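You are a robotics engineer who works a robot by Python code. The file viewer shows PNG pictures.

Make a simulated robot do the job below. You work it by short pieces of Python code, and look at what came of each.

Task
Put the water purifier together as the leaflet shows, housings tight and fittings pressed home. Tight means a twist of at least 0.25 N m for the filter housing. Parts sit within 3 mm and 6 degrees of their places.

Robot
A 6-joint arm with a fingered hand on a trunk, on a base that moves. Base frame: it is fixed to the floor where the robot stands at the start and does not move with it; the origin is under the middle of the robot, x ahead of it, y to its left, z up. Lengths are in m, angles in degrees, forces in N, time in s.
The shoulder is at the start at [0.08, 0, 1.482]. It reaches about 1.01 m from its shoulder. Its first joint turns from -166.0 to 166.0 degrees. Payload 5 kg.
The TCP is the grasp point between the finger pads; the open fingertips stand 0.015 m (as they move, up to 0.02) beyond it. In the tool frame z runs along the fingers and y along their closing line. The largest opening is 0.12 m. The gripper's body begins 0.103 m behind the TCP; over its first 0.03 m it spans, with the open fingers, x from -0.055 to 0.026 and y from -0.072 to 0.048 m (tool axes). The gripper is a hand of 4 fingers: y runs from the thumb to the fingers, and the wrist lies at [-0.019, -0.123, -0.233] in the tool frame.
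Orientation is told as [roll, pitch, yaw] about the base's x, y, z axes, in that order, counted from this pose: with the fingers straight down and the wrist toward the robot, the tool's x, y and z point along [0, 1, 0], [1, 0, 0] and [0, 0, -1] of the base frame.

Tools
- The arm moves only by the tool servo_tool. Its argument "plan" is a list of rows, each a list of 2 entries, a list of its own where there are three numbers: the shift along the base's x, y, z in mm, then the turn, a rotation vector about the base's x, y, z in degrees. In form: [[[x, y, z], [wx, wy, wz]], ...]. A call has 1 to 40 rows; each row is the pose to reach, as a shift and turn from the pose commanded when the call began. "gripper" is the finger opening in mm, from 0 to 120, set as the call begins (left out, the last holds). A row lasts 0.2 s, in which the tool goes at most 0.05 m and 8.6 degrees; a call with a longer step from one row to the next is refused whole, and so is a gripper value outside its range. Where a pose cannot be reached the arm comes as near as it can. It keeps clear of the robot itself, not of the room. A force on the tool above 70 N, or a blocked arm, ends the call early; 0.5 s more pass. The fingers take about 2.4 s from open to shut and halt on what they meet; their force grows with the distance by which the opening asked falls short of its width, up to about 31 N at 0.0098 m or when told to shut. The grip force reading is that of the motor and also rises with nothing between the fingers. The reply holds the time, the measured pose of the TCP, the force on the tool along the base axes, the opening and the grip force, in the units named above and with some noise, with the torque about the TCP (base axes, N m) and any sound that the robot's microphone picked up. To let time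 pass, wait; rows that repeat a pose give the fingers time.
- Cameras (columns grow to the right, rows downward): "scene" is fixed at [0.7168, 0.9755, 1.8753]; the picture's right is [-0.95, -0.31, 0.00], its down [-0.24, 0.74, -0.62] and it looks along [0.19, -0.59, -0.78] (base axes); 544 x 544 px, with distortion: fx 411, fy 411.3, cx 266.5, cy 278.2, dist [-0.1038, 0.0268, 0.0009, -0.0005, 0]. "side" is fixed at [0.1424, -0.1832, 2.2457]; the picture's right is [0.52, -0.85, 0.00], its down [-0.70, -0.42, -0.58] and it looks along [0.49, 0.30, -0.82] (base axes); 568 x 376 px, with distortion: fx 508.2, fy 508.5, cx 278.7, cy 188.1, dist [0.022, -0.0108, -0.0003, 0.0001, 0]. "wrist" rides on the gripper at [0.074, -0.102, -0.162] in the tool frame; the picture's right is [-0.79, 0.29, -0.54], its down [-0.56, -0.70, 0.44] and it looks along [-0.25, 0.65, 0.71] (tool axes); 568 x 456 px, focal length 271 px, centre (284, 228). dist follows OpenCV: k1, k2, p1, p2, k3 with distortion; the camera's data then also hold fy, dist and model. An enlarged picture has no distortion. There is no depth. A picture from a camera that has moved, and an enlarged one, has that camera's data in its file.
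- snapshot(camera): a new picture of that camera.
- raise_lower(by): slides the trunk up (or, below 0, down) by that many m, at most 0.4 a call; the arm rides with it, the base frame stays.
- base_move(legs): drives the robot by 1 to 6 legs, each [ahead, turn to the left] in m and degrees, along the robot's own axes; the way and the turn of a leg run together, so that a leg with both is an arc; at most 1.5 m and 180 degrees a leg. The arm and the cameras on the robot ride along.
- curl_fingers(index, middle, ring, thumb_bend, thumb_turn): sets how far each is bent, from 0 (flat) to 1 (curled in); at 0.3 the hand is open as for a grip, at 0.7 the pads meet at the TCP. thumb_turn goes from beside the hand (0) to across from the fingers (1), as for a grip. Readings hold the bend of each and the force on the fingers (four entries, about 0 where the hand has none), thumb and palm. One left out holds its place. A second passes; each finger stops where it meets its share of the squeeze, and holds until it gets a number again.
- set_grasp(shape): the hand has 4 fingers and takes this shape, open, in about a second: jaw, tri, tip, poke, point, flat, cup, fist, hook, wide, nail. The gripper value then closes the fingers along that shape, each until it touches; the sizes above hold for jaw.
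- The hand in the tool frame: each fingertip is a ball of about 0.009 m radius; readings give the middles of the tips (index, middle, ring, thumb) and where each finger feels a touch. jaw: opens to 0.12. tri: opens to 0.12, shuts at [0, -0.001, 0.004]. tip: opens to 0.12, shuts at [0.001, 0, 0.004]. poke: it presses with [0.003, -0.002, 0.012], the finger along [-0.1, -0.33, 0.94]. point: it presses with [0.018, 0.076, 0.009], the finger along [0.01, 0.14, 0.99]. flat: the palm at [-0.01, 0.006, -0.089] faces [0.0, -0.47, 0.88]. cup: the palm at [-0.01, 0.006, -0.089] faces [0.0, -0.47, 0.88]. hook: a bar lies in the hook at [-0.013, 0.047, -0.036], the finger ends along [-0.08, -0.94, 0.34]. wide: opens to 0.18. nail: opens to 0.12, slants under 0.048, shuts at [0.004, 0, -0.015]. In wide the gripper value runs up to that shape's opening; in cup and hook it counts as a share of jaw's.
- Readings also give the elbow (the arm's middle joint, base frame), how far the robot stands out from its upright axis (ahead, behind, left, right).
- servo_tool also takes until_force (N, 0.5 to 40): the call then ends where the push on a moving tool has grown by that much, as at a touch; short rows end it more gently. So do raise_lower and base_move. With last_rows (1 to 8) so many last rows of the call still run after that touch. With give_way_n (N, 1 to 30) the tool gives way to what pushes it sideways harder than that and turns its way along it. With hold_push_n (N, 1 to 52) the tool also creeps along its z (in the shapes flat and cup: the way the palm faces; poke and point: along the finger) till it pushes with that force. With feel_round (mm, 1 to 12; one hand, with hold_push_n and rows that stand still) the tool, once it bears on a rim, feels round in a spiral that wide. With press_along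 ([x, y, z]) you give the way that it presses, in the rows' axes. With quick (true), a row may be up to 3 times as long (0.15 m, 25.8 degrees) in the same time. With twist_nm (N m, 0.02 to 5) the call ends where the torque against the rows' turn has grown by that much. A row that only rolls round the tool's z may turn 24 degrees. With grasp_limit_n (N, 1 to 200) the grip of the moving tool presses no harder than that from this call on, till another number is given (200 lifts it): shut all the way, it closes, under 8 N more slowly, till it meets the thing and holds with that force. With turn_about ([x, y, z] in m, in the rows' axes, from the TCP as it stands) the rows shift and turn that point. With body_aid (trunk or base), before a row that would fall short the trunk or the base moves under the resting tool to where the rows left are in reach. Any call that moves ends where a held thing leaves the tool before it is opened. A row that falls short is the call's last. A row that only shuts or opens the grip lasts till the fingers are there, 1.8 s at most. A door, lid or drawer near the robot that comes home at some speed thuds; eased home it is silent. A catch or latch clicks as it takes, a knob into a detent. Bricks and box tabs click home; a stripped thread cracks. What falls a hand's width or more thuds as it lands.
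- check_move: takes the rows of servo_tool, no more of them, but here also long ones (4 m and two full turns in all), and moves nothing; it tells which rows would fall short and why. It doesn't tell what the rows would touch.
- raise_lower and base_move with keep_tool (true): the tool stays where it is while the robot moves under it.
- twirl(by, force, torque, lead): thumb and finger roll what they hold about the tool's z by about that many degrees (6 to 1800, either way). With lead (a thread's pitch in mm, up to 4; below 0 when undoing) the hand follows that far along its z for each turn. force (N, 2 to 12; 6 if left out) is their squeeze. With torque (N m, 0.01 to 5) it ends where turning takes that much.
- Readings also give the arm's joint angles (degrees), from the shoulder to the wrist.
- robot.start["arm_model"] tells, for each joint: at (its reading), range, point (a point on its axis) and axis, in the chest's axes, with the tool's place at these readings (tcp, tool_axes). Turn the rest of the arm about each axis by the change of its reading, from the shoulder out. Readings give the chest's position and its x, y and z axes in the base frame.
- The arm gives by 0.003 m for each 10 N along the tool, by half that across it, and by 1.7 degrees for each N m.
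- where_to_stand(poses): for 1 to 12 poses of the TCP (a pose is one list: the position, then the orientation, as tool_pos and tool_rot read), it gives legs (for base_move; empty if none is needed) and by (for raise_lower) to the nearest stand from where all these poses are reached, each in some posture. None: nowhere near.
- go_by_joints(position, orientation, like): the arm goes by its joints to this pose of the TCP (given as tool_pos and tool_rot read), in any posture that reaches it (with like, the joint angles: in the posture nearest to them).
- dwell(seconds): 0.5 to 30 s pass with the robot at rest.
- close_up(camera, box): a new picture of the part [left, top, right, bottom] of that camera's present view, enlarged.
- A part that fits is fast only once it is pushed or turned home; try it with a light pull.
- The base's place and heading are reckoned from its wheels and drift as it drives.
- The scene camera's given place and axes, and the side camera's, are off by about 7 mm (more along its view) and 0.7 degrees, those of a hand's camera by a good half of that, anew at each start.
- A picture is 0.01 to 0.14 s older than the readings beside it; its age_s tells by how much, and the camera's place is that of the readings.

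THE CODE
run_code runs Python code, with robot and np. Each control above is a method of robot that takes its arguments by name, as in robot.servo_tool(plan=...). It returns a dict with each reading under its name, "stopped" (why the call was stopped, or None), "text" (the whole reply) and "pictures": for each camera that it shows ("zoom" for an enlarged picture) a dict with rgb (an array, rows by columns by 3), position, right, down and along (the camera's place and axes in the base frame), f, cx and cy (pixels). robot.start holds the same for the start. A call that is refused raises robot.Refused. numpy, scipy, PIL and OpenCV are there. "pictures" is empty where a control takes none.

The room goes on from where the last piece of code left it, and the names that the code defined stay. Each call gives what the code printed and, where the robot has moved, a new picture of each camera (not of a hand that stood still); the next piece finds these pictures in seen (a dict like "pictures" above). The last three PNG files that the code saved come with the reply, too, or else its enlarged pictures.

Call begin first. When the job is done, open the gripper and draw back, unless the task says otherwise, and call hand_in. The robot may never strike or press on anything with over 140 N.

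Request:
begin()

```text
The code runs in /workdir/runs/start0.
clock: 0.0
tool_pos: [0.6932, -0.3263, 1.1776]
tool_rot: [0.1, 0.0, 0.0]
ft_force: [0.3, 0.1, -0.8]
torque: [-0.03, 0.0, -0.04]
width: 0.1197
grip_force: 0.0
shape: jaw
bend: [0.3, 0.3, 0.3, 0.3, 0.97]
finger forces: [0.0, 0.0, 0.1, 0.0, 0.0, 0.0]
fingertips: [[0.0079, 0.0677, 0.0043], [-0.0139, 0.0689, 0.0053], [-0.0357, 0.0683, -0.0001], [0.0, -0.069, 0.0012]]
joint angles: [35.2, 45.0, 0.0, 85.1, 20.5, -97.9, -26.5]
elbow: [0.3391, -0.1823, 1.2195]
trunk travel left (down, up): [-0.761, 0.079]
robot x, y, heading: [0.001, 0.0029, -0.2]
stands out: [0.785, 0.296, 0.338, 0.398]
chest position: [0.001, -0.0004, 1.4816]
chest axes: [[1.0, 0.0, -0.0001], [0.0, 1.0, 0.0001], [0.0001, -0.0001, 1.0]]
at 0 s; pictures: scene, wrist, side
```

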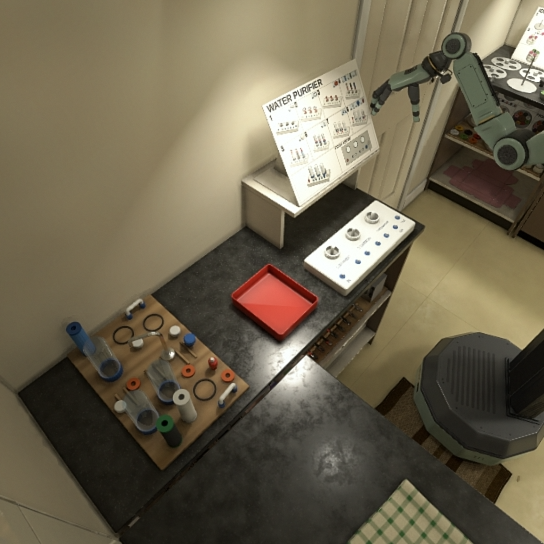

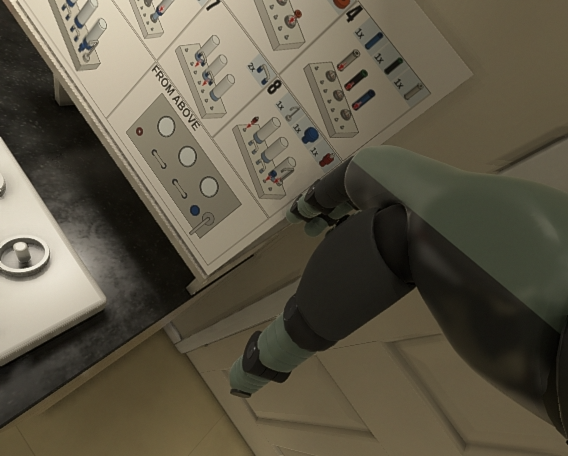

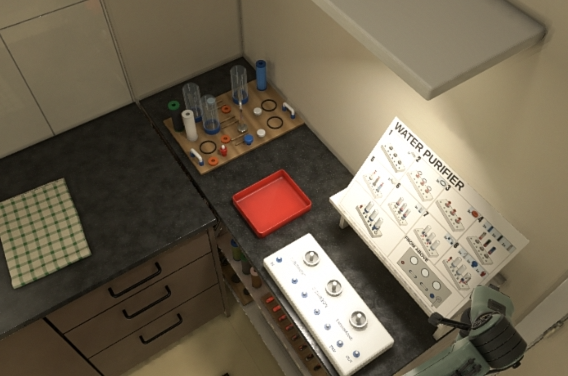

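```python
import numpy as np, json
from PIL import Image
print({k:(v if k not in('pictures',) else list(v)) for k,v in robot.start.items()})
for c,p in robot.start['pictures'].items(): print(c,{k:v for k,v in p.items() if k!='rgb'})
def cu(cam,box,name):
    r=robot.close_up(camera=cam,box=box)
    p=r['pictures']['zoom']
    Image.fromarray(p['rgb']).save(name+'.png')
    print(name,p['rgb'].shape,{k:v for k,v in p.items() if k!='rgb'})
    return p
a=cu('scene',[255,55,385,205],'a')
b=cu('scene',[60,285,255,475],'b')
c=cu('side',[150,45,310,180],'c')
```

```text
{'stopped': None, 'text': 'clock: 0.0\ntool_pos: [0.6932, -0.3263, 1.1776]\ntool_rot: [0.1, 0.0, 0.0]\nft_force: [0.3, 0.1, -0.8]\ntorque: [-0.03, 0.0, -0.04]\nwidth: 0.1197\ngrip_force: 0.0\nshape: jaw\nbend: [0.3, 0.3, 0.3, 0.3, 0.97]\nfinger forces: [0.0, 0.0, 0.1, 0.0, 0.0, 0.0]\nfingertips: [[0.0079, 0.0677, 0.0043], [-0.0139, 0.0689, 0.0053], [-0.0357, 0.0683, -0.0001], [0.0, -0.069, 0.0012]]\njoint angles: [35.2, 45.0, 0.0, 85.1, 20.5, -97.9, -26.5]\nelbow: [0.3391, -0.1823, 1.2195]\ntrunk travel left (down, up): [-0.761, 0.079]\nrobot x, y, heading: [0.001, 0.0029, -0.2]\nstands out: [0.785, 0.296, 0.338, 0.398]\nchest position: [0.001, -0.0004, 1.4816]\nchest axes: [[1.0, 0.0, -0.0001], [0.0, 1.0, 0.0001], [0.0001, -0.0001, 1.0]]', 'clock': 0.0, 'tool_pos': [0.6932, -0.3263, 1.1776], 'tool_rot': [0.1, 0.0, 0.0], 'ft_force': [0.3, 0.1, -0.8], 'torque': [-0.03, 0.0, -0.04], 'width': 0.1197, 'grip_force': 0.0, 'shape': 'jaw', 'bend': [0.3, 0.3, 0.3, 0.3, 0.97], 'finger forces': [0.0, 0.0, 0.1, 0.0, 0.0, 0.0], 'fingertips': [[0.0079, 0.0677, 0.0043], [-0.0139, 0.0689, 0.0053], [-0.0357, 0.0683, -0.0001], [0.0, -0.069, 0.0012]], 'joint angles': [35.2, 45.0, 0.0, 85.1, 20.5, -97.9, -26.5], 'elbow': [0.3391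, -0.1823, 1.2195], 'trunk travel left (down, up)': [-0.761, 0.079], 'robot x, y, heading': [0.001, 0.0029, -0.2], 'stands out': [0.785, 0.296, 0.338, 0.398], 'chest position': [0.001, -0.0004, 1.4816], 'chest axes': [[1.0, 0.0, -0.0001], [0.0, 1.0, 0.0001], [0.0001, -0.0001, 1.0]], 'pictures': ['scene', 'wrist', 'side'], 'arm_model': {'at': [35.2, 45.0, 0.0, 85.06, 20.5, -97.91, -26.45], 'range': [[-164.0, 164.0], [-66.0, 124.0], [0.0, 0.0], [2.0, 147.0], [-164.0, 164.0], [-115.0, 115.0], [-172.0, 172.0]], 'point': [[0.0798, 0.0002, 0.1051], [0.0798, 0.0002, 0.0001], [0.1504, -0.0496, -0.0863], [0.3375, -0.1816, -0.2604], [0.4258, -0.2439, -0.22], [0.5704, -0.3459, -0.0712], [0.6125, -0.3459, -0.1271]], 'axis': [[0.0001, -0.0001, -1.0], [-0.5765, -0.8171, 0.0], [0.0, 0.0, 0.0], [-0.5765, -0.8171, 0.0], [0.6253, -0.4411, 0.6437], [-0.3558, -0.8953, -0.268], [0.6019, -0.0001, -0.7986]], 'slides': [False, False, False, False, False, False, False], 'tcp': [0.6933, -0.3265, -0.3042], 'tool_axes': [[0.0, 1.0, -0.0001], [1.0, 0.0, 0.0001], [0.0001, -0.0001, -1.0]]}}
scene {'position': array([0.7168, 0.9755, 1.8753]), 'right': array([-0.9517, -0.307 ,  0.    ]), 'down': array([-0.2397,  0.7431, -0.6247]), 'along': array([ 0.1918, -0.5946, -0.7808]), 'f': 411.0, 'cx': 266.5, 'cy': 278.2, 'fy': 411.3, 'dist': array([-0.1038,  0.0268,  0.0009, -0.0005,  0.    ]), 'model': 'radial', 'age_s': 0.024}
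wrist {'position': array([ 0.5923, -0.2519,  1.3394]), 'right': array([ 0.2882, -0.7903,  0.5408]), 'down': array([-0.7005, -0.559 , -0.4437]), 'along': array([ 0.6529, -0.251 , -0.7147]), 'f': 271.2, 'cx': 284.0, 'cy': 228.0, 'age_s': 0.028}
side {'position': array([ 0.1424, -0.1832,  2.2457]), 'right': array([ 0.5196, -0.8544,  0.    ]), 'down': array([-0.6975, -0.4242, -0.5776]), 'along': array([ 0.4935,  0.3001, -0.8163]), 'f': 508.2, 'cx': 278.7, 'cy': 188.1, 'fy': 508.5, 'dist': array([ 0.022 , -0.0108, -0.0003,  0.0001,  0.    ]), 'model': 'radial', 'age_s': 0.033}
a (544, 544, 3) {'position': array([0.7168, 0.9755, 1.8753]), 'right': array([-0.9517, -0.307 ,  0.    ]), 'down': array([-0.2397,  0.7431, -0.6247]), 'along': array([ 0.1918, -0.5946, -0.7808]), 'f': 1406.9, 'cx': 80.9, 'cy': 795.1, 'age_s': 0.024}
b (544, 544, 3) {'position': array([0.7168, 0.9755, 1.8753]), 'right': array([-0.9517, -0.307 ,  0.    ]), 'down': array([-0.2397,  0.7431, -0.6247]), 'along': array([ 0.1918, -0.5946, -0.7808]), 'f': 1091.8, 'cx': 574.5, 'cy': -10.7, 'age_s': 0.024}
c (377, 568, 3) {'position': array([ 0.1424, -0.1832,  2.2457]), 'right': array([ 0.5196, -0.8544,  0.    ]), 'down': array([-0.6975, -0.4242, -0.5776]), 'along': array([ 0.4935,  0.3001, -0.8163]), 'f': 1421.0, 'cx': 419.8, 'cy': 399.0, 'age_s': 0.033}
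at 0 s; pictures: a.png, b.png, c.png
```

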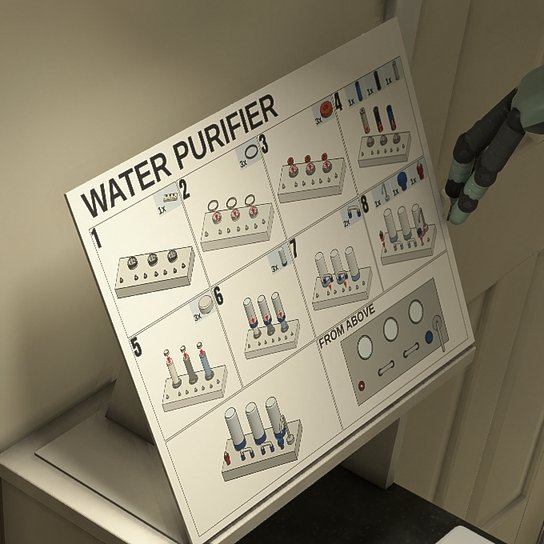

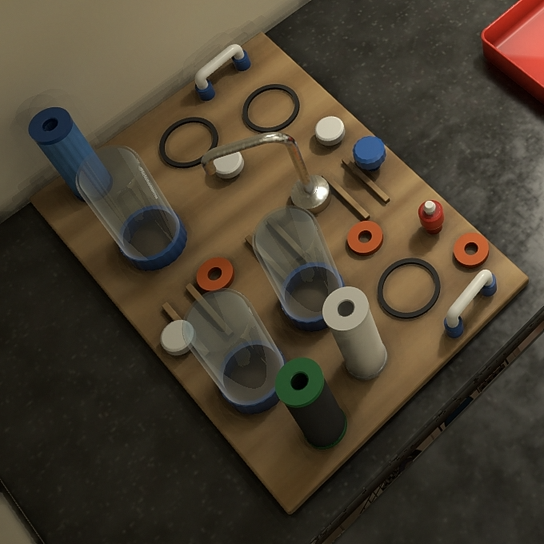

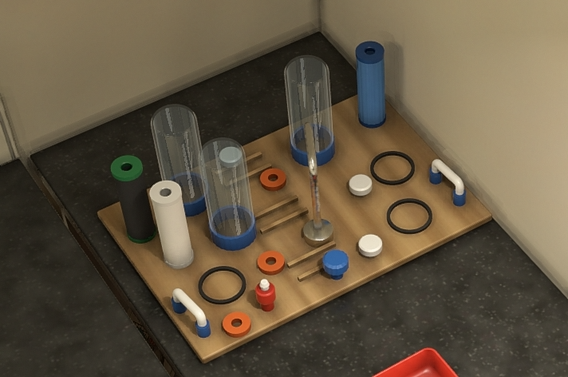

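```python
a=cu('scene',[265,80,335,150],'a')
b=cu('scene',[310,60,380,130],'b')
c=cu('scene',[280,125,350,195],'c')
```

```text
a (544, 544, 3) {'position': array([0.7168, 0.9755, 1.8753]), 'right': array([-0.9517, -0.307 ,  0.    ]), 'down': array([-0.2397,  0.7431, -0.6247]), 'along': array([ 0.1918, -0.5946, -0.7808]), 'f': 3010.2, 'cx': 19.2, 'cy': 1492.5, 'age_s': 0.024}
b (544, 544, 3) {'position': array([0.7168, 0.9755, 1.8753]), 'right': array([-0.9517, -0.307 ,  0.    ]), 'down': array([-0.2397,  0.7431, -0.6247]), 'along': array([ 0.1918, -0.5946, -0.7808]), 'f': 2932.6, 'cx': -306.8, 'cy': 1617.3, 'age_s': 0.024}
c (544, 544, 3) {'position': array([0.7168, 0.9755, 1.8753]), 'right': array([-0.9517, -0.307 ,  0.    ]), 'down': array([-0.2397,  0.7431, -0.6247]), 'along': array([ 0.1918, -0.5946, -0.7808]), 'f': 3080.6, 'cx': -98.3, 'cy': 1170.3, 'age_s': 0.024}
at 0 s; pictures: a.png, b.png, c.png
```

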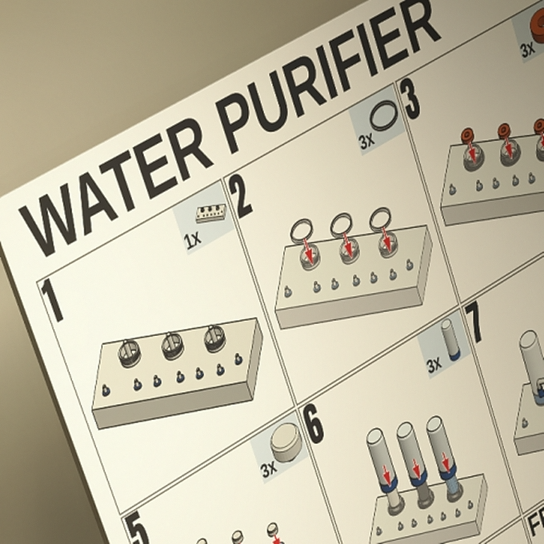

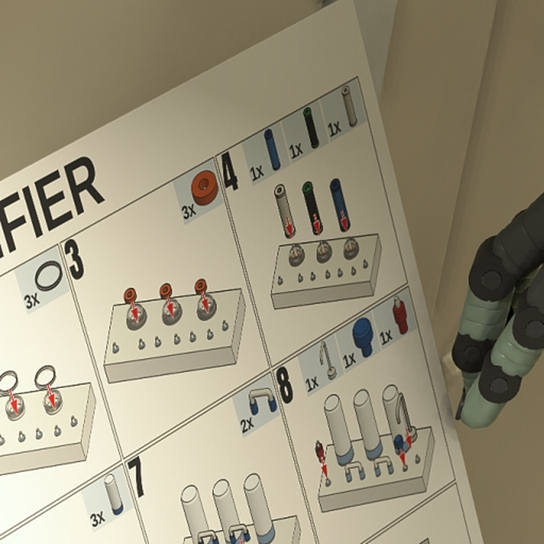

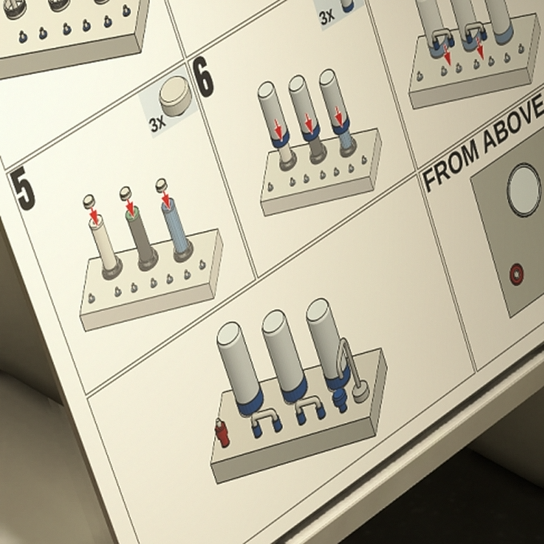

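```python
a=cu('wrist',[220,60,380,220],'a')
b=cu('wrist',[290,0,450,150],'b')
c=cu('wrist',[110,20,290,250],'c')
```

```text
a (456, 568, 3) {'position': array([ 0.5923, -0.2519,  1.3394]), 'right': array([ 0.2882, -0.7903,  0.5408]), 'down': array([-0.7005, -0.559 , -0.4437]), 'along': array([ 0.6529, -0.251 , -0.7147]), 'f': 772.8, 'cx': 238.4, 'cy': 478.8, 'age_s': 0.028}
b (456, 568, 3) {'position': array([ 0.5923, -0.2519,  1.3394]), 'right': array([ 0.2882, -0.7903,  0.5408]), 'down': array([-0.7005, -0.559 , -0.4437]), 'along': array([ 0.6529, -0.251 , -0.7147]), 'f': 824.3, 'cx': 22.6, 'cy': 693.1, 'age_s': 0.028}
c (456, 568, 3) {'position': array([ 0.5923, -0.2519,  1.3394]), 'right': array([ 0.2882, -0.7903,  0.5408]), 'down': array([-0.7005, -0.559 , -0.4437]), 'along': array([ 0.6529, -0.251 , -0.7147]), 'f': 537.6, 'cx': 450.5, 'cy': 412.4, 'age_s': 0.028}
at 0 s; pictures: a.png, b.png, c.png
```

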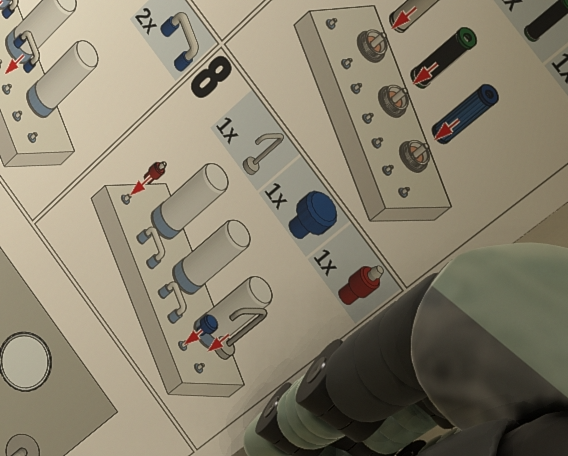

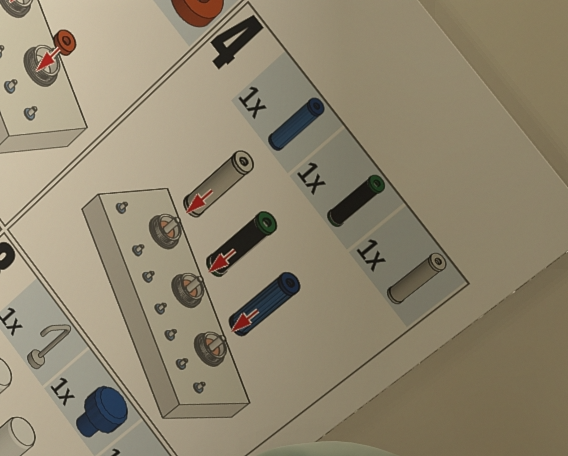

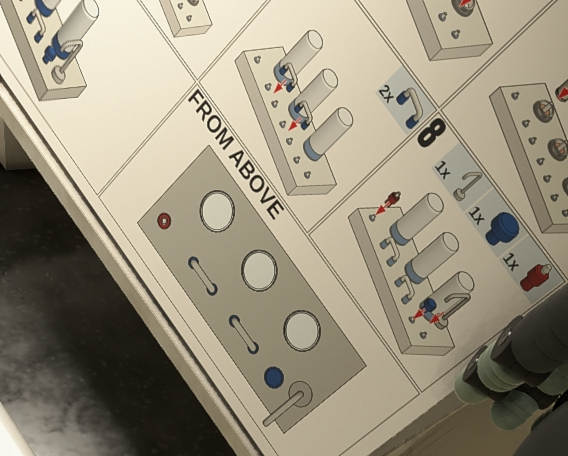

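```python
a=cu('scene',[300,190,420,300],'a')
b=cu('side',[255,225,405,376],'b')
c=cu('scene',[325,130,385,190],'c')
```

```text
a (544, 544, 3) {'position': array([0.7168, 0.9755, 1.8753]), 'right': array([-0.9517, -0.307 ,  0.    ]), 'down': array([-0.2397,  0.7431, -0.6247]), 'along': array([ 0.1918, -0.5946, -0.7808]), 'f': 1816.6, 'cx': -148.3, 'cy': 422.1, 'age_s': 0.024}
b (377, 568, 3) {'position': array([ 0.1424, -0.1832,  2.2457]), 'right': array([ 0.5196, -0.8544,  0.    ]), 'down': array([-0.6975, -0.4242, -0.5776]), 'along': array([ 0.4935,  0.3001, -0.8163]), 'f': 1271.7, 'cx': 155.8, 'cy': -92.3, 'age_s': 0.033}
c (544, 544, 3) {'position': array([0.7168, 0.9755, 1.8753]), 'right': array([-0.9517, -0.307 ,  0.    ]), 'down': array([-0.2397,  0.7431, -0.6247]), 'along': array([ 0.1918, -0.5946, -0.7808]), 'f': 3563.4, 'cx': -509.2, 'cy': 1314.1, 'age_s': 0.024}
at 0 s; pictures: a.png, b.png, c.png
```

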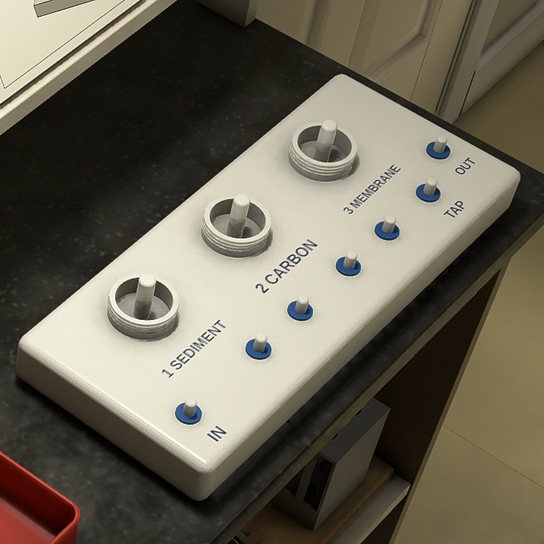

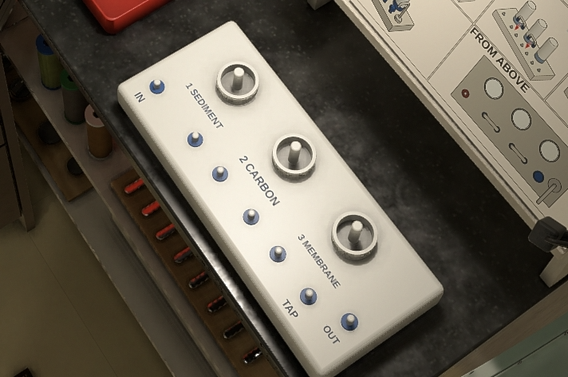

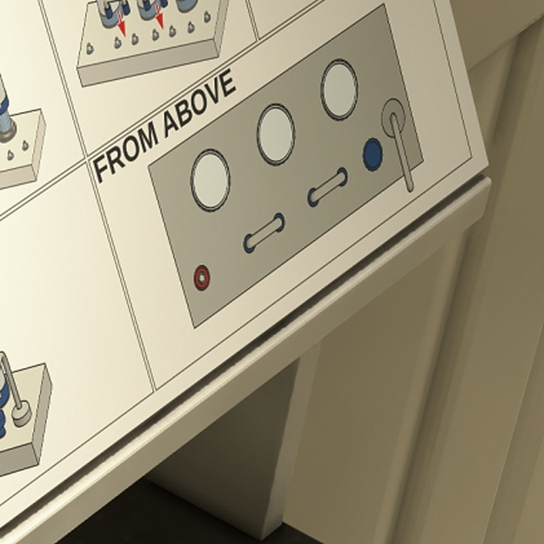

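```python
import cv2
from scipy.spatial.transform import Rotation as Rot
np.set_printoptions(precision=4,suppress=True,linewidth=160)
def ray(p,u,v):
    x=(u-p['cx'])/p['f']; y=(v-p['cy'])/p.get('fy',p['f'])
    if 'dist' in p:
        K=np.array([[p['f'],0,p['cx']],[0,p['fy'],p['cy']],[0,0,1]])
        x,y=cv2.undistortPoints(np.array([[[u,v]]],float),K,np.array(p['dist']))[0,0]
    d=p['along']+x*p['right']+y*p['down']
    return np.array(p['position']),d/np.linalg.norm(d)
def proj(p,X):
    X=np.atleast_2d(X)-p['position']
    z=X@p['along']; x=X@p['right']/z; y=X@p['down']/z
    if 'dist' in p:
        k1,k2,p1,p2,k3=p['dist']; r2=x*x+y*y; s=1+k1*r2+k2*r2*r2+k3*r2**3
        x,y=x*s+2*p1*x*y+p2*(r2+2*x*x), y*s+p1*(r2+2*y*y)+2*p2*x*y
    return np.c_[p['cx']+p['f']*x,p['cy']+p.get('fy',p['f'])*y]
def onz(p,u,v,z):
    o,d=ray(p,u,v); return o+d*(z-o[2])/d[2]
def tri(*obs):
    A=np.zeros((3,3)); b=np.zeros(3); rs=[]
    for p,u,v in obs:
        o,d=ray(p,u,v); M=np.eye(3)-np.outer(d,d); A+=M; b+=M@o; rs.append((o,M))
    X=np.linalg.solve(A,b)
    return X,[round(float(np.linalg.norm(M@(X-o)))*1000,1) for o,M in rs]
sc_base,sd_base=a,b
for n,s1,s2 in [('sp1',(147,280),(237,73)),('sp2',(241,199),(294,146)),('sp3',(329,125),(357,224)),('in',(190,403),(156,83)),('j1',(261,338),(194,135)),('j2',(302,299),(219,170)),('j3',(351,255),(250,213)),('j4',(390,219),(277,250)),('tap',(431,181),(308,293)),('out',(441,139),(349,318))]:
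    print(n,*tri((a,*s1),(b,*s2)))
scb=robot.close_up(camera='scene',box=[60,285,255,475])['pictures']['zoom']
sdb=robot.close_up(camera='side',box=[150,45,310,180])['pictures']['zoom']
for n,s1,s2 in [('blue',(50,125),(370,50)),('green',(299,380),(127,166)),('white',(346,307),(166,191)),('or1',(215,273),(273,178)),('or2',(365,236),(271,261)),('or3',(471,248),(237,323)),('ring1',(189,142),(392,168)),('ring2',(271,108),(409,216)),('ring3',(408,288),(222,285)),('cap1',(329,128),(370,243)),('cap2',(228,162),(360,183)),('cap3',(177,336),(230,155)),('tap',(369,150),(335,260)),('inlet',(430,205),(265,283)),('c1',(528,279),(205,361)),('c2',(290,513),(97,214)),('c3',(262,33),(493,218))]:
    print(n,*tri((scb,*s1),(sdb,*s2)))
```

```text
sp1 [0.782  0.092  0.9509] [5.9, 5.9]
sp2 [ 0.7346 -0.0059  0.9524] [5.5, 5.5]
sp3 [ 0.6877 -0.1043  0.9533] [3.7, 3.7]
in [0.7329 0.1709 0.9271] [5.4, 5.4]
j1 [0.6979 0.0998 0.929 ] [4.9, 4.9]
j2 [0.6764 0.0548 0.9289] [5.4, 5.4]
j3 [0.65   0.0014 0.9293] [5.0, 5.0]
j4 [ 0.6283 -0.0432  0.9301] [4.9, 4.9]
tap [ 0.6044 -0.0928  0.93  ] [4.9, 4.9]
out [ 0.6028 -0.1409  0.9306] [4.7, 4.7]
blue [1.3395 0.6174 1.0039] [4.8, 4.8]
green [1.013  0.7587 1.0001] [5.4, 5.4]
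white [1.0035 0.6924 1.001 ] [5.1, 5.1]
or1 [1.1725 0.6644 0.8908] [6.2, 6.2]
or2 [1.0533 0.5849 0.8896] [5.9, 5.9]
or3 [0.9507 0.5641 0.8879] [5.7, 5.7]
ring1 [1.2727 0.543  0.8867] [6.2, 6.2]
ring2 [1.2118 0.479  0.8859] [6.1, 6.1]
ring3 [0.9941 0.6186 0.882 ] [6.0, 6.0]
cap1 [1.1359 0.4898 0.9003] [6.1, 6.1]
cap2 [1.2163 0.5571 0.8999] [5.5, 5.5]
cap3 [1.171  0.7317 0.8991] [6.1, 6.1]
tap [1.0815 0.5062 0.9111] [5.9, 5.9]
inlet [0.9956 0.5505 0.9259] [5.2, 5.2]
c1 [0.8907 0.5709 0.8733] [5.0, 5.0]
c2 [1.011  0.8316 0.876 ] [6.3, 6.3]
c3 [1.2726 0.3883 0.8775] [6.4, 6.4]
at 0 s; pictures: 014_zoom.png, 015_zoom.png
```

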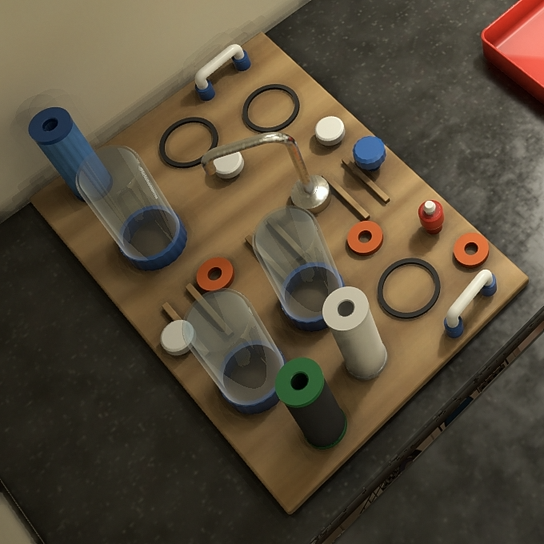

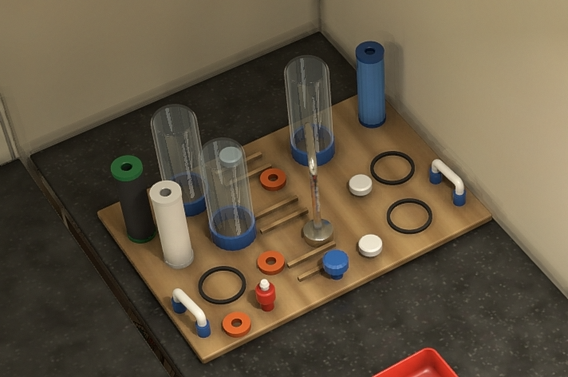

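```python
S=robot.start['pictures']
th=np.radians(-25.7)
U=np.array([np.cos(th),np.sin(th),0]); V=np.array([-np.sin(th),np.cos(th),0]); Z=np.array([0,0,1.])
def uv(X): X=np.asarray(X); return np.array([X[:2]@U[:2],X[:2]@V[:2]]+([X[2]] if len(X)>2 else []))
def xy(u,v,z=0): return u*U+v*V+z*Z
from PIL import ImageDraw
def ortho(p,z,u0,u1,v0,v1,res,grid=0.1,name=None):
    us=np.arange(u1,u0,-res); vs=np.arange(v1,v0,-res)
    uu,vv=np.meshgrid(us,vs,indexing='ij')
    X=uu[...,None]*U+vv[...,None]*V+z*Z
    q=proj(p,X.reshape(-1,3)).reshape(len(us),len(vs),2).astype(np.float32)
    im=cv2.remap(p['rgb'],q[...,0],q[...,1],cv2.INTER_CUBIC)
    im=Image.fromarray(im); d=ImageDraw.Draw(im)
    if grid:
        for u in np.arange(np.ceil(u0/grid)*grid,u1,grid):
            y=(u1-u)/res; d.line([(0,y),(im.size[0],y)],fill=(0,255,255),width=1); d.text((2,y),'%.2f'%u,fill=(255,255,0))
        for v in np.arange(np.ceil(v0/grid)*grid,v1,grid):
            x=(v1-v)/res; d.line([(x,0),(x,im.size[1])],fill=(0,255,255),width=1); d.text((x,2),'%.2f'%v,fill=(255,255,0))
    if name: im.save(name+'.png')
    return im
ortho(S['scene'],0.87,-0.4,1.2,-0.3,1.5,0.002,name='a')
ortho(S['side'],0.87,-0.4,1.2,-0.3,1.5,0.002,name='b')
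ortho(S['scene'],0.0,-0.6,1.0,-0.8,1.0,0.002,name='c')
```

```text
at 0 s; pictures: a.png, b.png, c.png
```

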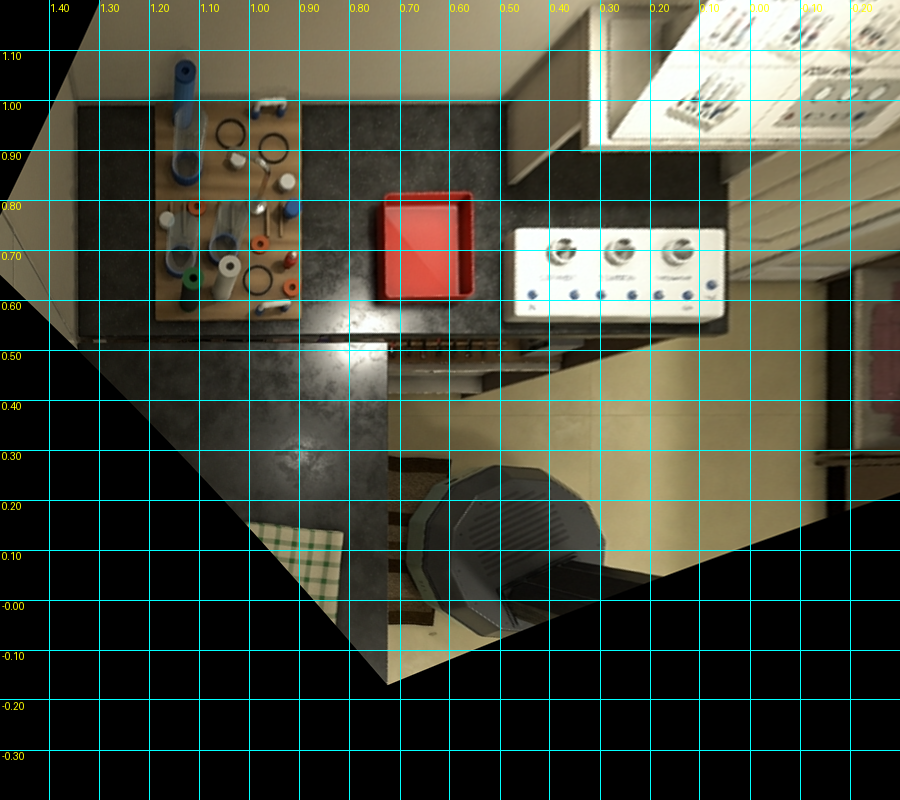

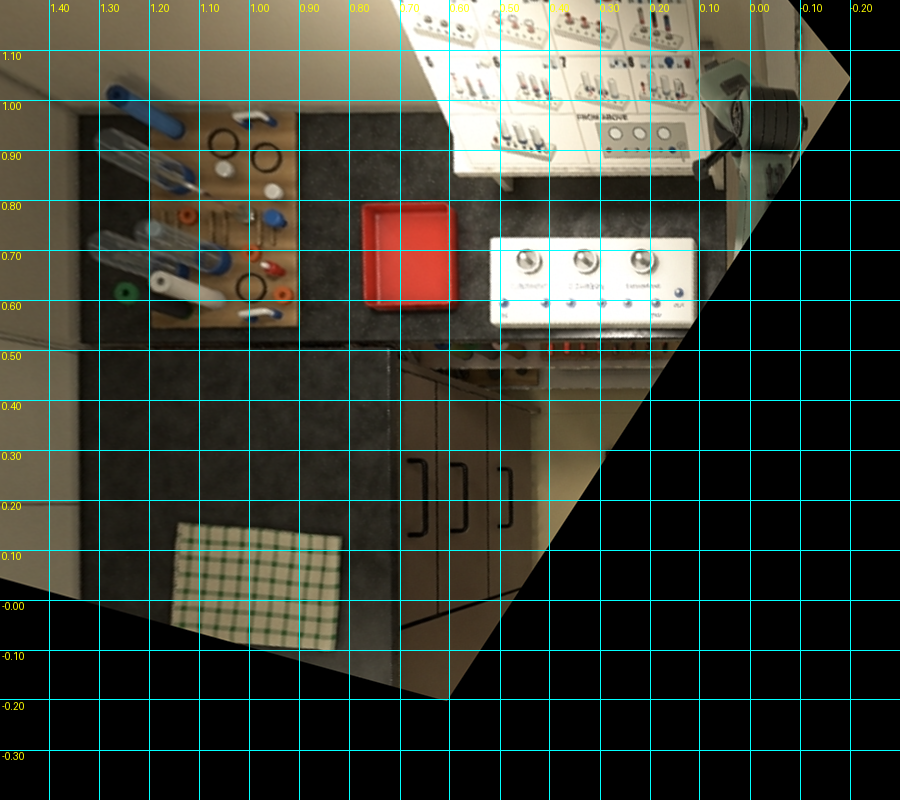

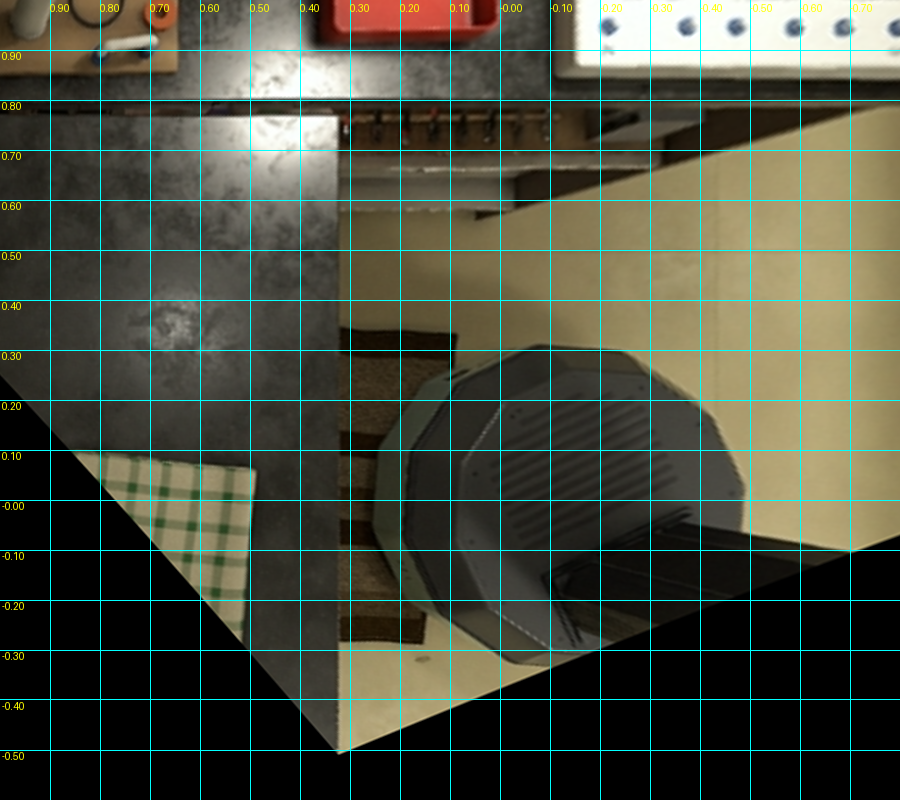

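```python
AM=robot.start['arm_model']
R0=np.array([[0,1,0],[1,0,0],[0,0,-1.]]).T
def rpy2R(r): return Rot.from_euler('xyz',r,degrees=True).as_matrix()@R0
def R2rpy(R): return Rot.from_matrix(R@R0.T).as_euler('xyz',degrees=True)
def rv(v): return Rot.from_rotvec(np.radians(v)).as_matrix()
Jp=np.array(AM['point']); Ja=np.array(AM['axis']); Jat=np.array(AM['at']); Jr=np.array(AM['range'])
TA=np.array(AM['tool_axes']).T; u_,_,vt_=np.linalg.svd(TA); TA=u_@vt_
def fk(q,full=False):
    R=np.eye(3); t=np.zeros(3); pts=[]
    for i in range(7):
        pts.append(R@Jp[i]+t)
        if i==2: continue
        Ri=rv(Ja[i]/np.linalg.norm(Ja[i])*(q[i]-Jat[i]))
        t=R@(Jp[i]-Ri@Jp[i])+t; R=R@Ri
    P=R@np.array(AM['tcp'])+t
    return (P,R@TA,np.array(pts)) if full else (P,R@TA)
from scipy.optimize import least_squares
idx=[0,1,3,4,5,6]
def ik(P,R,q0=None):
    q0=np.array(Jat if q0 is None else q0,float)
    def f(x):
        q=np.zeros(7); q[idx]=x; p,r=fk(q)
        return np.r_[(p-P)*1000,np.degrees(Rot.from_matrix(r@R.T).as_rotvec())*3]
    s=least_squares(f,np.clip(q0[idx],Jr[idx,0]+.1,Jr[idx,1]-.1),bounds=(Jr[idx,0],Jr[idx,1]),max_nfev=60)
    q=np.zeros(7); q[idx]=s.x
    return q,np.linalg.norm(s.fun)
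def Rt(az,tilt=0,roll=0):
    # az: heading in counter frame (0 = into counter, 90 = left); tilt: fingers swung forward; roll about tool z
    return rv([0,0,az-25.7])@rv([0,-tilt,0])@R0@rv([0,0,roll])
def pose(P,R): return [float(x) for x in P]+[float(x) for x in R2rpy(R)]
for nm,ps in [('ring1',[pose(xy(.912,1.04,.885),Rt(42))]),('blue top',[pose(xy(.94,1.137,.99),Rt(45))]),('blue tilt',[pose(xy(.94,1.137,.97),Rt(45,60))]),('ring3',[pose(xy(.63,.99,.885),Rt(55)),pose(xy(.664,.3,.93),Rt(0))])]:
    try:
        r=robot.where_to_stand(poses=ps); print(nm,r['text'])
    except Exception as e: print(nm,e)
```

```text
ring1 legs: None
by: None
blue top legs: None
by: None
blue tilt legs: None
by: None
ring3 legs: [[0.0, 45.0], [0.4243, 0.0], [0.0, -45.0]]
by: -0.2
at 0 s; pictures: scene, wrist, side
```

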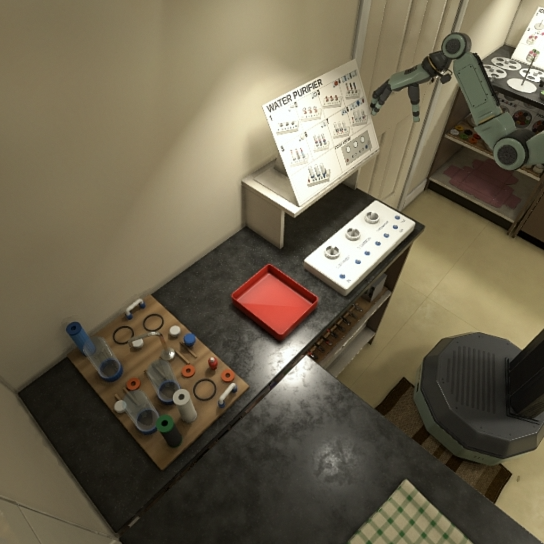

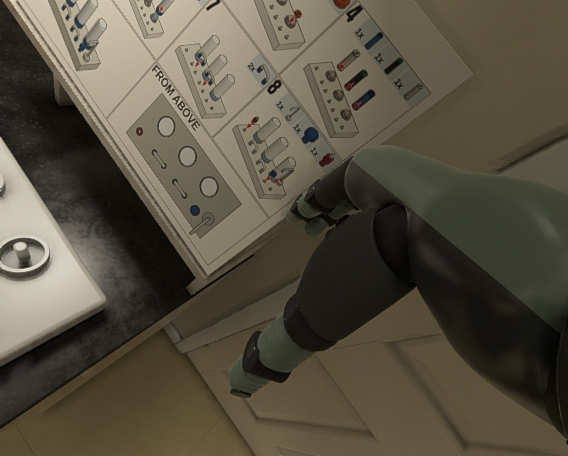

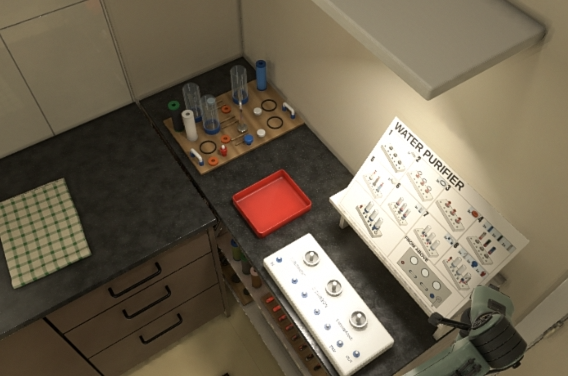

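```python
last={}
def keep(r):
    global last
    last=r; return r
def cur():
    return np.array(last['tool_pos']),rpy2R(last['tool_rot'])
def brief(r=None):
    r=r or last
    print('t',r['clock'],'uvz',uv(r['tool_pos']),'rot',r['tool_rot'],'F',r['ft_force'],'T',r['torque'],'w',r['width'],'g',r['grip_force'],'ff',r.get('finger forces'),'stop',r['stopped'])
def rows_to(P,R,P0,R0_,step=0.04,ang=7.0,n=None):
    d=P-P0; w=np.degrees(Rot.from_matrix(R@R0_.T).as_rotvec())
    if n is None: n=int(max(1,np.ceil(np.linalg.norm(d)/step),np.ceil(np.linalg.norm(w)/ang)))
    return [[(d*1000*k/n).tolist(),(w*k/n).tolist()] for k in range(1,n+1)]
def move(P=None,R=None,step=0.04,ang=7.0,hold=0,n=None,**kw):
    P0,R0_=cur()
    P=P0 if P is None else np.array(P,float); R=R0_ if R is None else R
    rows=rows_to(P,R,P0,R0_,step,ang,n); rows+= [rows[-1]]*hold
    assert len(rows)<=40,len(rows)
    return keep(robot.servo_tool(plan=rows,**kw))
keep(robot.start)
P,R=cur()
r=move(np.array([0.50,-0.20,1.22]),R); print(r['text'])
r=move(np.array([0.42,0.0,1.22]),R0); print(r['text'])
print(r.keys())
cu('scene',[400,310,544,480],'a');
cu('side',[40,200,300,376],'b');
```

```text
clock: 1.3
tool_pos: [0.5831, -0.2522, 1.2001]
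tool_rot: [0.0, -0.1, 0.0]
ft_force: [0.3, 0.3, -0.4]
torque: [-0.01, 0.02, 0.02]
width: 0.1195
grip_force: 0.0
shape: jaw
bend: [0.3, 0.3, 0.3, 0.3, 0.97]
finger forces: [0.0, 0.1, 0.0, 0.0, 0.0, 0.0]
fingertips: [[0.0079, 0.0677, 0.0043], [-0.0139, 0.0689, 0.0053], [-0.0357, 0.0683, -0.0001], [-0.0001, -0.0703, 0.0023]]
joint angles: [35.7, 33.5, 0.0, 115.3, 22.8, -115.3, -19.6]
elbow: [0.2879, -0.1502, 1.1646]
out of reach, approached as far as the arm can: row 4 (row 4: joint 5 at its end (1 is at the shoulder); short by 0.021 m and 0.0 degrees)
joints allow a turn about the tool's z of: [40.0, 0.0]
trunk travel left (down, up): [-0.761, 0.079]
robot x, y, heading: [0.001, 0.0029, -0.2]
stands out: [0.674, 0.296, 0.338, 0.338]
chest position: [0.0013, -0.0004, 1.4816]
chest axes: [[1.0, 0.0, -0.0003], [0.0, 1.0, 0.0001], [0.0003, -0.0001, 1.0]]
clock: 1.8
tool_pos: [0.5799, -0.2487, 1.2022]
tool_rot: [0.1, -0.6, 0.0]
ft_force: [0.3, -0.5, 1.2]
torque: [-0.04, -0.01, 0.02]
width: 0.1195
grip_force: 0.1
shape: jaw
bend: [0.3, 0.3, 0.3, 0.3, 0.97]
finger forces: [0.1, 0.1, 0.1, 0.0, 0.0, 0.0]
fingertips: [[0.0079, 0.0677, 0.0043], [-0.0139, 0.0689, 0.0053], [-0.0357, 0.0683, -0.0001], [-0.0001, -0.0703, 0.0023]]
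joint angles: [35.7, 33.0, 0.0, 116.2, 23.2, -115.3, -19.2]
elbow: [0.2845, -0.1476, 1.1612]
out of reach, approached as far as the arm can: row 1 (row 1: joint 5 at its end (1 is at the shoulder); short by 0.033 m and 0.0 degrees)
joints allow a turn about the tool's z of: [40.0, 0.0]
trunk travel left (down, up): [-0.761, 0.079]
robot x, y, heading: [0.001, 0.0029, -0.2]
stands out: [0.671, 0.296, 0.338, 0.338]
chest position: [0.0006, -0.0, 1.4816]
chest axes: [[1.0, 0.0, 0.0001], [0.0, 1.0, -0.0002], [-0.0001, 0.0002, 1.0]]
dict_keys(['stopped', 'text', 'clock', 'tool_pos', 'tool_rot', 'ft_force', 'torque', 'width', 'grip_force', 'shape', 'bend', 'finger forces', 'fingertips', 'joint angles', 'elbow', 'out of reach, approached as far as the arm can', "joints allow a turn about the tool's z of", 'trunk travel left (down, up)', 'robot x, y, heading', 'stands out', 'chest position', 'chest axes', 'pictures'])
a (544, 544, 3) {'position': array([0.7168, 0.9755, 1.8753]), 'right': array([-0.9517, -0.307 ,  0.    ]), 'down': array([-0.2397,  0.7431, -0.6247]), 'along': array([ 0.1918, -0.5946, -0.7808]), 'f': 1219.0, 'cx': -357.5, 'cy': -95.3, 'age_s': 0.042}
b (377, 568, 3) {'position': array([ 0.1424, -0.1832,  2.2457]), 'right': array([ 0.5196, -0.8544,  0.    ]), 'down': array([-0.6975, -0.4242, -0.5776]), 'along': array([ 0.4935,  0.3001, -0.8163]), 'f': 1090.9, 'cx': 516.2, 'cy': -25.6, 'age_s': 0.017}
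at 2 s; pictures: scene, wrist, side, a.png, b.png
```

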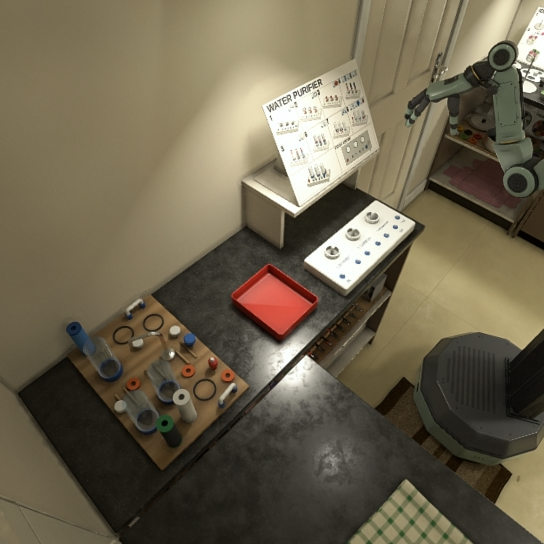

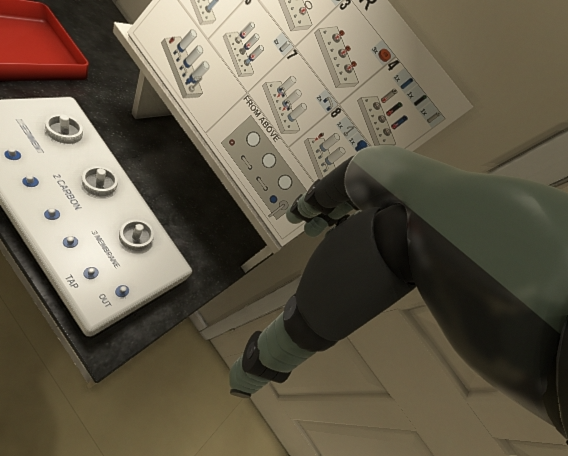

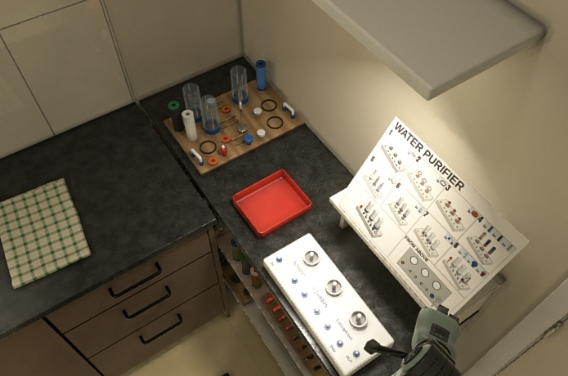

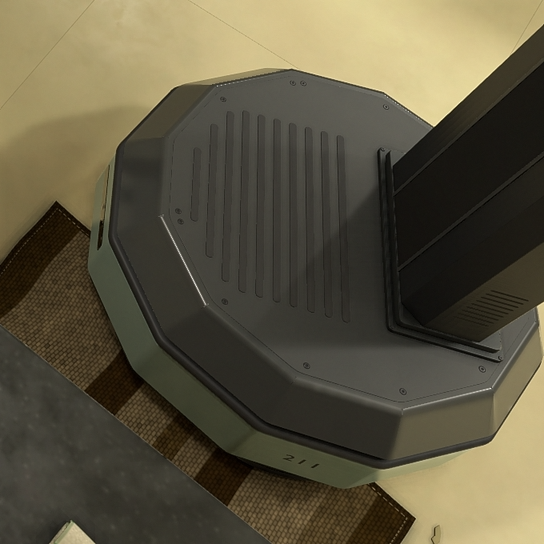

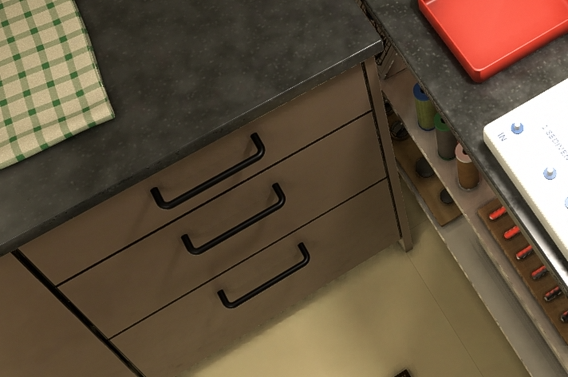

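```python
print(fk(last['joint angles'])[0]+last['chest position'],last['tool_pos'])
# reach map: fingers down, wrist toward robot
for dz in [-0.70,-0.6,-0.5,-0.4,-0.3,-0.2,-0.1]:
    s=''
    for d in np.arange(0.25,0.95,0.05):
        q,e=ik(np.array([0.08+d,0,dz]),R0,[0,45,0,85,0,-90,0])
        s+=' %4d'%q[5] if e<1 else '    .'
    print('%.2f'%dz,s)
print('     ',''.join(' %.2f'%d for d in np.arange(0.25,0.95,0.05)))
pb=robot.close_up(camera='scene',box=[400,310,544,480])['pictures']['zoom']
for z in (0.15,0.2,0.25):
    print(z,[tuple(np.round(onz(pb,u,v,z)[:2],3)) for u,v in [(117,148),(110,240),(160,345),(255,422),(385,467),(492,440),(540,360),(175,87),(290,69)]])
ps=robot.close_up(camera='side',box=[40,200,300,376])['pictures']['zoom']
print('post foot',uv(onz(ps,408,251,0)))
def onV(p,u,v,Vv):
    o,d=ray(p,u,v); return uv(o+d*(Vv-o@V)/(d@V))
for Vv in (0.72,0.74,0.76):
    print(Vv,[onV(ps,u,v,Vv) for u,v in [(398,240),(386,179),(372,112),(366,62),(301,246),(276,186),(254,137)]])
```

```text
[ 0.5805 -0.2496  1.2018] [0.5799, -0.2487, 1.2022]
-0.70   -41  -44  -47  -49  -49  -49  -47  -45  -40  -29    .    .    .    .
-0.60   -56  -61  -64  -65  -66  -66  -64  -62  -59  -53  -45    .    .    .
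-0.50   -74  -79  -82  -83  -84  -83  -81  -78  -74  -70  -63  -53    .    .
-0.40     .    .    . -104 -102 -100  -97  -93  -89  -84  -77  -69  -53    .
-0.30     .    .    .    .    .    . -113 -107 -102  -96  -89  -81  -68    .
-0.20     .    .    .    .    .    .    .    . -113 -106  -99  -90  -77    .
-0.10     .    .    .    .    .    .    .    .    . -114 -106  -96  -80    .
       0.25 0.30 0.35 0.40 0.45 0.50 0.55 0.60 0.65 0.70 0.75 0.80 0.85 0.90
0.15 [(np.float64(0.285), np.float64(-0.103)), (np.float64(0.284), np.float64(0.056)), (np.float64(0.205), np.float64(0.193)), (np.float64(0.077), np.float64(0.26)), (np.float64(-0.088), np.float64(0.267)), (np.float64(-0.226), np.float64(0.187)), (np.float64(-0.301), np.float64(0.052)), (np.float64(0.204), np.float64(-0.243)), (np.float64(0.027), np.float64(-0.336))]
0.2 [(np.float64(0.298), np.float64(-0.071)), (np.float64(0.296), np.float64(0.082)), (np.float64(0.219), np.float64(0.216)), (np.float64(0.095), np.float64(0.281)), (np.float64(-0.064), np.float64(0.288)), (np.float64(-0.199), np.float64(0.21)), (np.float64(-0.272), np.float64(0.078)), (np.float64(0.219), np.float64(-0.208)), (np.float64(0.047), np.float64(-0.298))]
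0.25 [(np.float64(0.31), np.float64(-0.04)), (np.float64(0.309), np.float64(0.109)), (np.float64(0.234), np.float64(0.238)), (np.float64(0.114), np.float64(0.302)), (np.float64(-0.041), np.float64(0.308)), (np.float64(-0.172), np.float64(0.233)), (np.float64(-0.242), np.float64(0.105)), (np.float64(0.234), np.float64(-0.173)), (np.float64(0.067), np.float64(-0.26))]
post foot [0.4845 0.7477 0.    ]
0.72 [array([0.46  , 0.72  , 0.1543]), array([0.4641, 0.72  , 0.4374]), array([0.4663, 0.72  , 0.6882]), array([0.4744, 0.72  , 0.8376]), array([0.2828, 0.72  , 0.3697]), array([0.284 , 0.72  , 0.6247]), array([0.2827, 0.72  , 0.7981])]
0.74 [array([0.4662, 0.74  , 0.1035]), array([0.4703, 0.74  , 0.3935]), array([0.4726, 0.74  , 0.6504]), array([0.4809, 0.74  , 0.8034]), array([0.2846, 0.74  , 0.3242]), array([0.2858, 0.74  , 0.5853]), array([0.2845, 0.74  , 0.763 ])]
0.76 [array([0.4723, 0.76  , 0.0527]), array([0.4765, 0.76  , 0.3496]), array([0.4789, 0.76  , 0.6126]), array([0.4874, 0.76  , 0.7692]), array([0.2865, 0.76  , 0.2786]), array([0.2877, 0.76  , 0.5459]), array([0.2863, 0.76  , 0.7278])]
at 2 s; pictures: 026_zoom.png, 027_zoom.png
```

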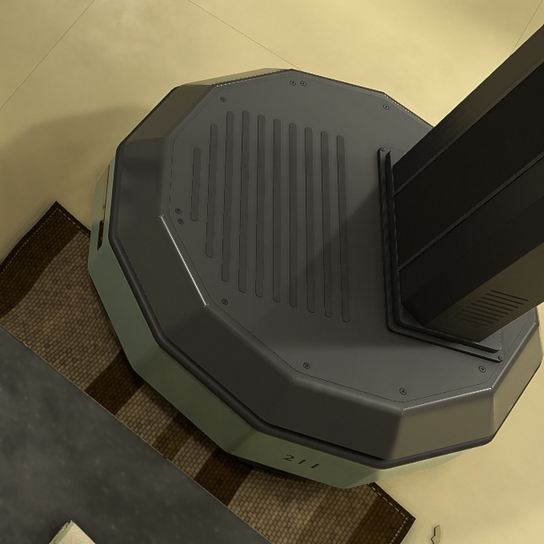

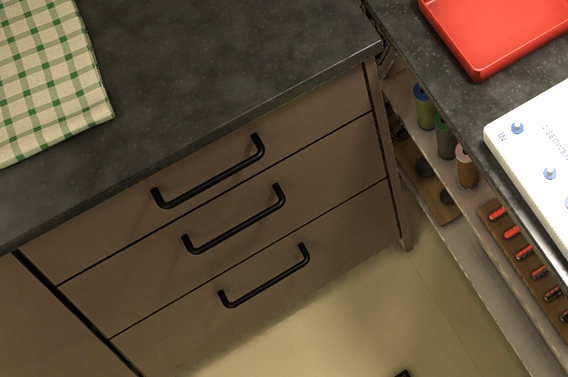

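```python
r=keep(robot.base_move(legs=[[0,35.5],[0.38,0]])); print(r['text'])
print(uv(r['robot x, y, heading'][:2]))
```

```text
clock: 6.8
tool_pos: [0.9236, 0.3488, 1.1991]
tool_rot: [0.1, -0.3, 35.3]
ft_force: [0.5, -0.1, -0.5]
torque: [-0.04, 0.03, -0.01]
width: 0.1195
grip_force: 0.0
shape: jaw
bend: [0.3, 0.3, 0.3, 0.3, 0.97]
finger forces: [0.0, 0.1, 0.0, 0.1, 0.0, 0.0]
fingertips: [[0.0079, 0.0677, 0.0043], [-0.0139, 0.0689, 0.0053], [-0.0357, 0.0683, -0.0001], [-0.0001, -0.0703, 0.0023]]
joint angles: [35.7, 33.0, 0.0, 116.0, 23.2, -115.2, -19.2]
elbow: [0.6228, 0.2611, 1.1606]
trunk travel left (down, up): [-0.761, 0.079]
robot x, y, heading: [0.3029, 0.2146, 35.4]
stands out: [0.673, 0.296, 0.338, 0.338]
chest position: [0.3041, 0.217, 1.4817]
chest axes: [[0.8153, 0.579, -0.0011], [-0.579, 0.8153, 0.0001], [0.001, 0.0005, 1.0]]
[0.1799 0.3247]
at 7 s; pictures: scene, wrist, side
```

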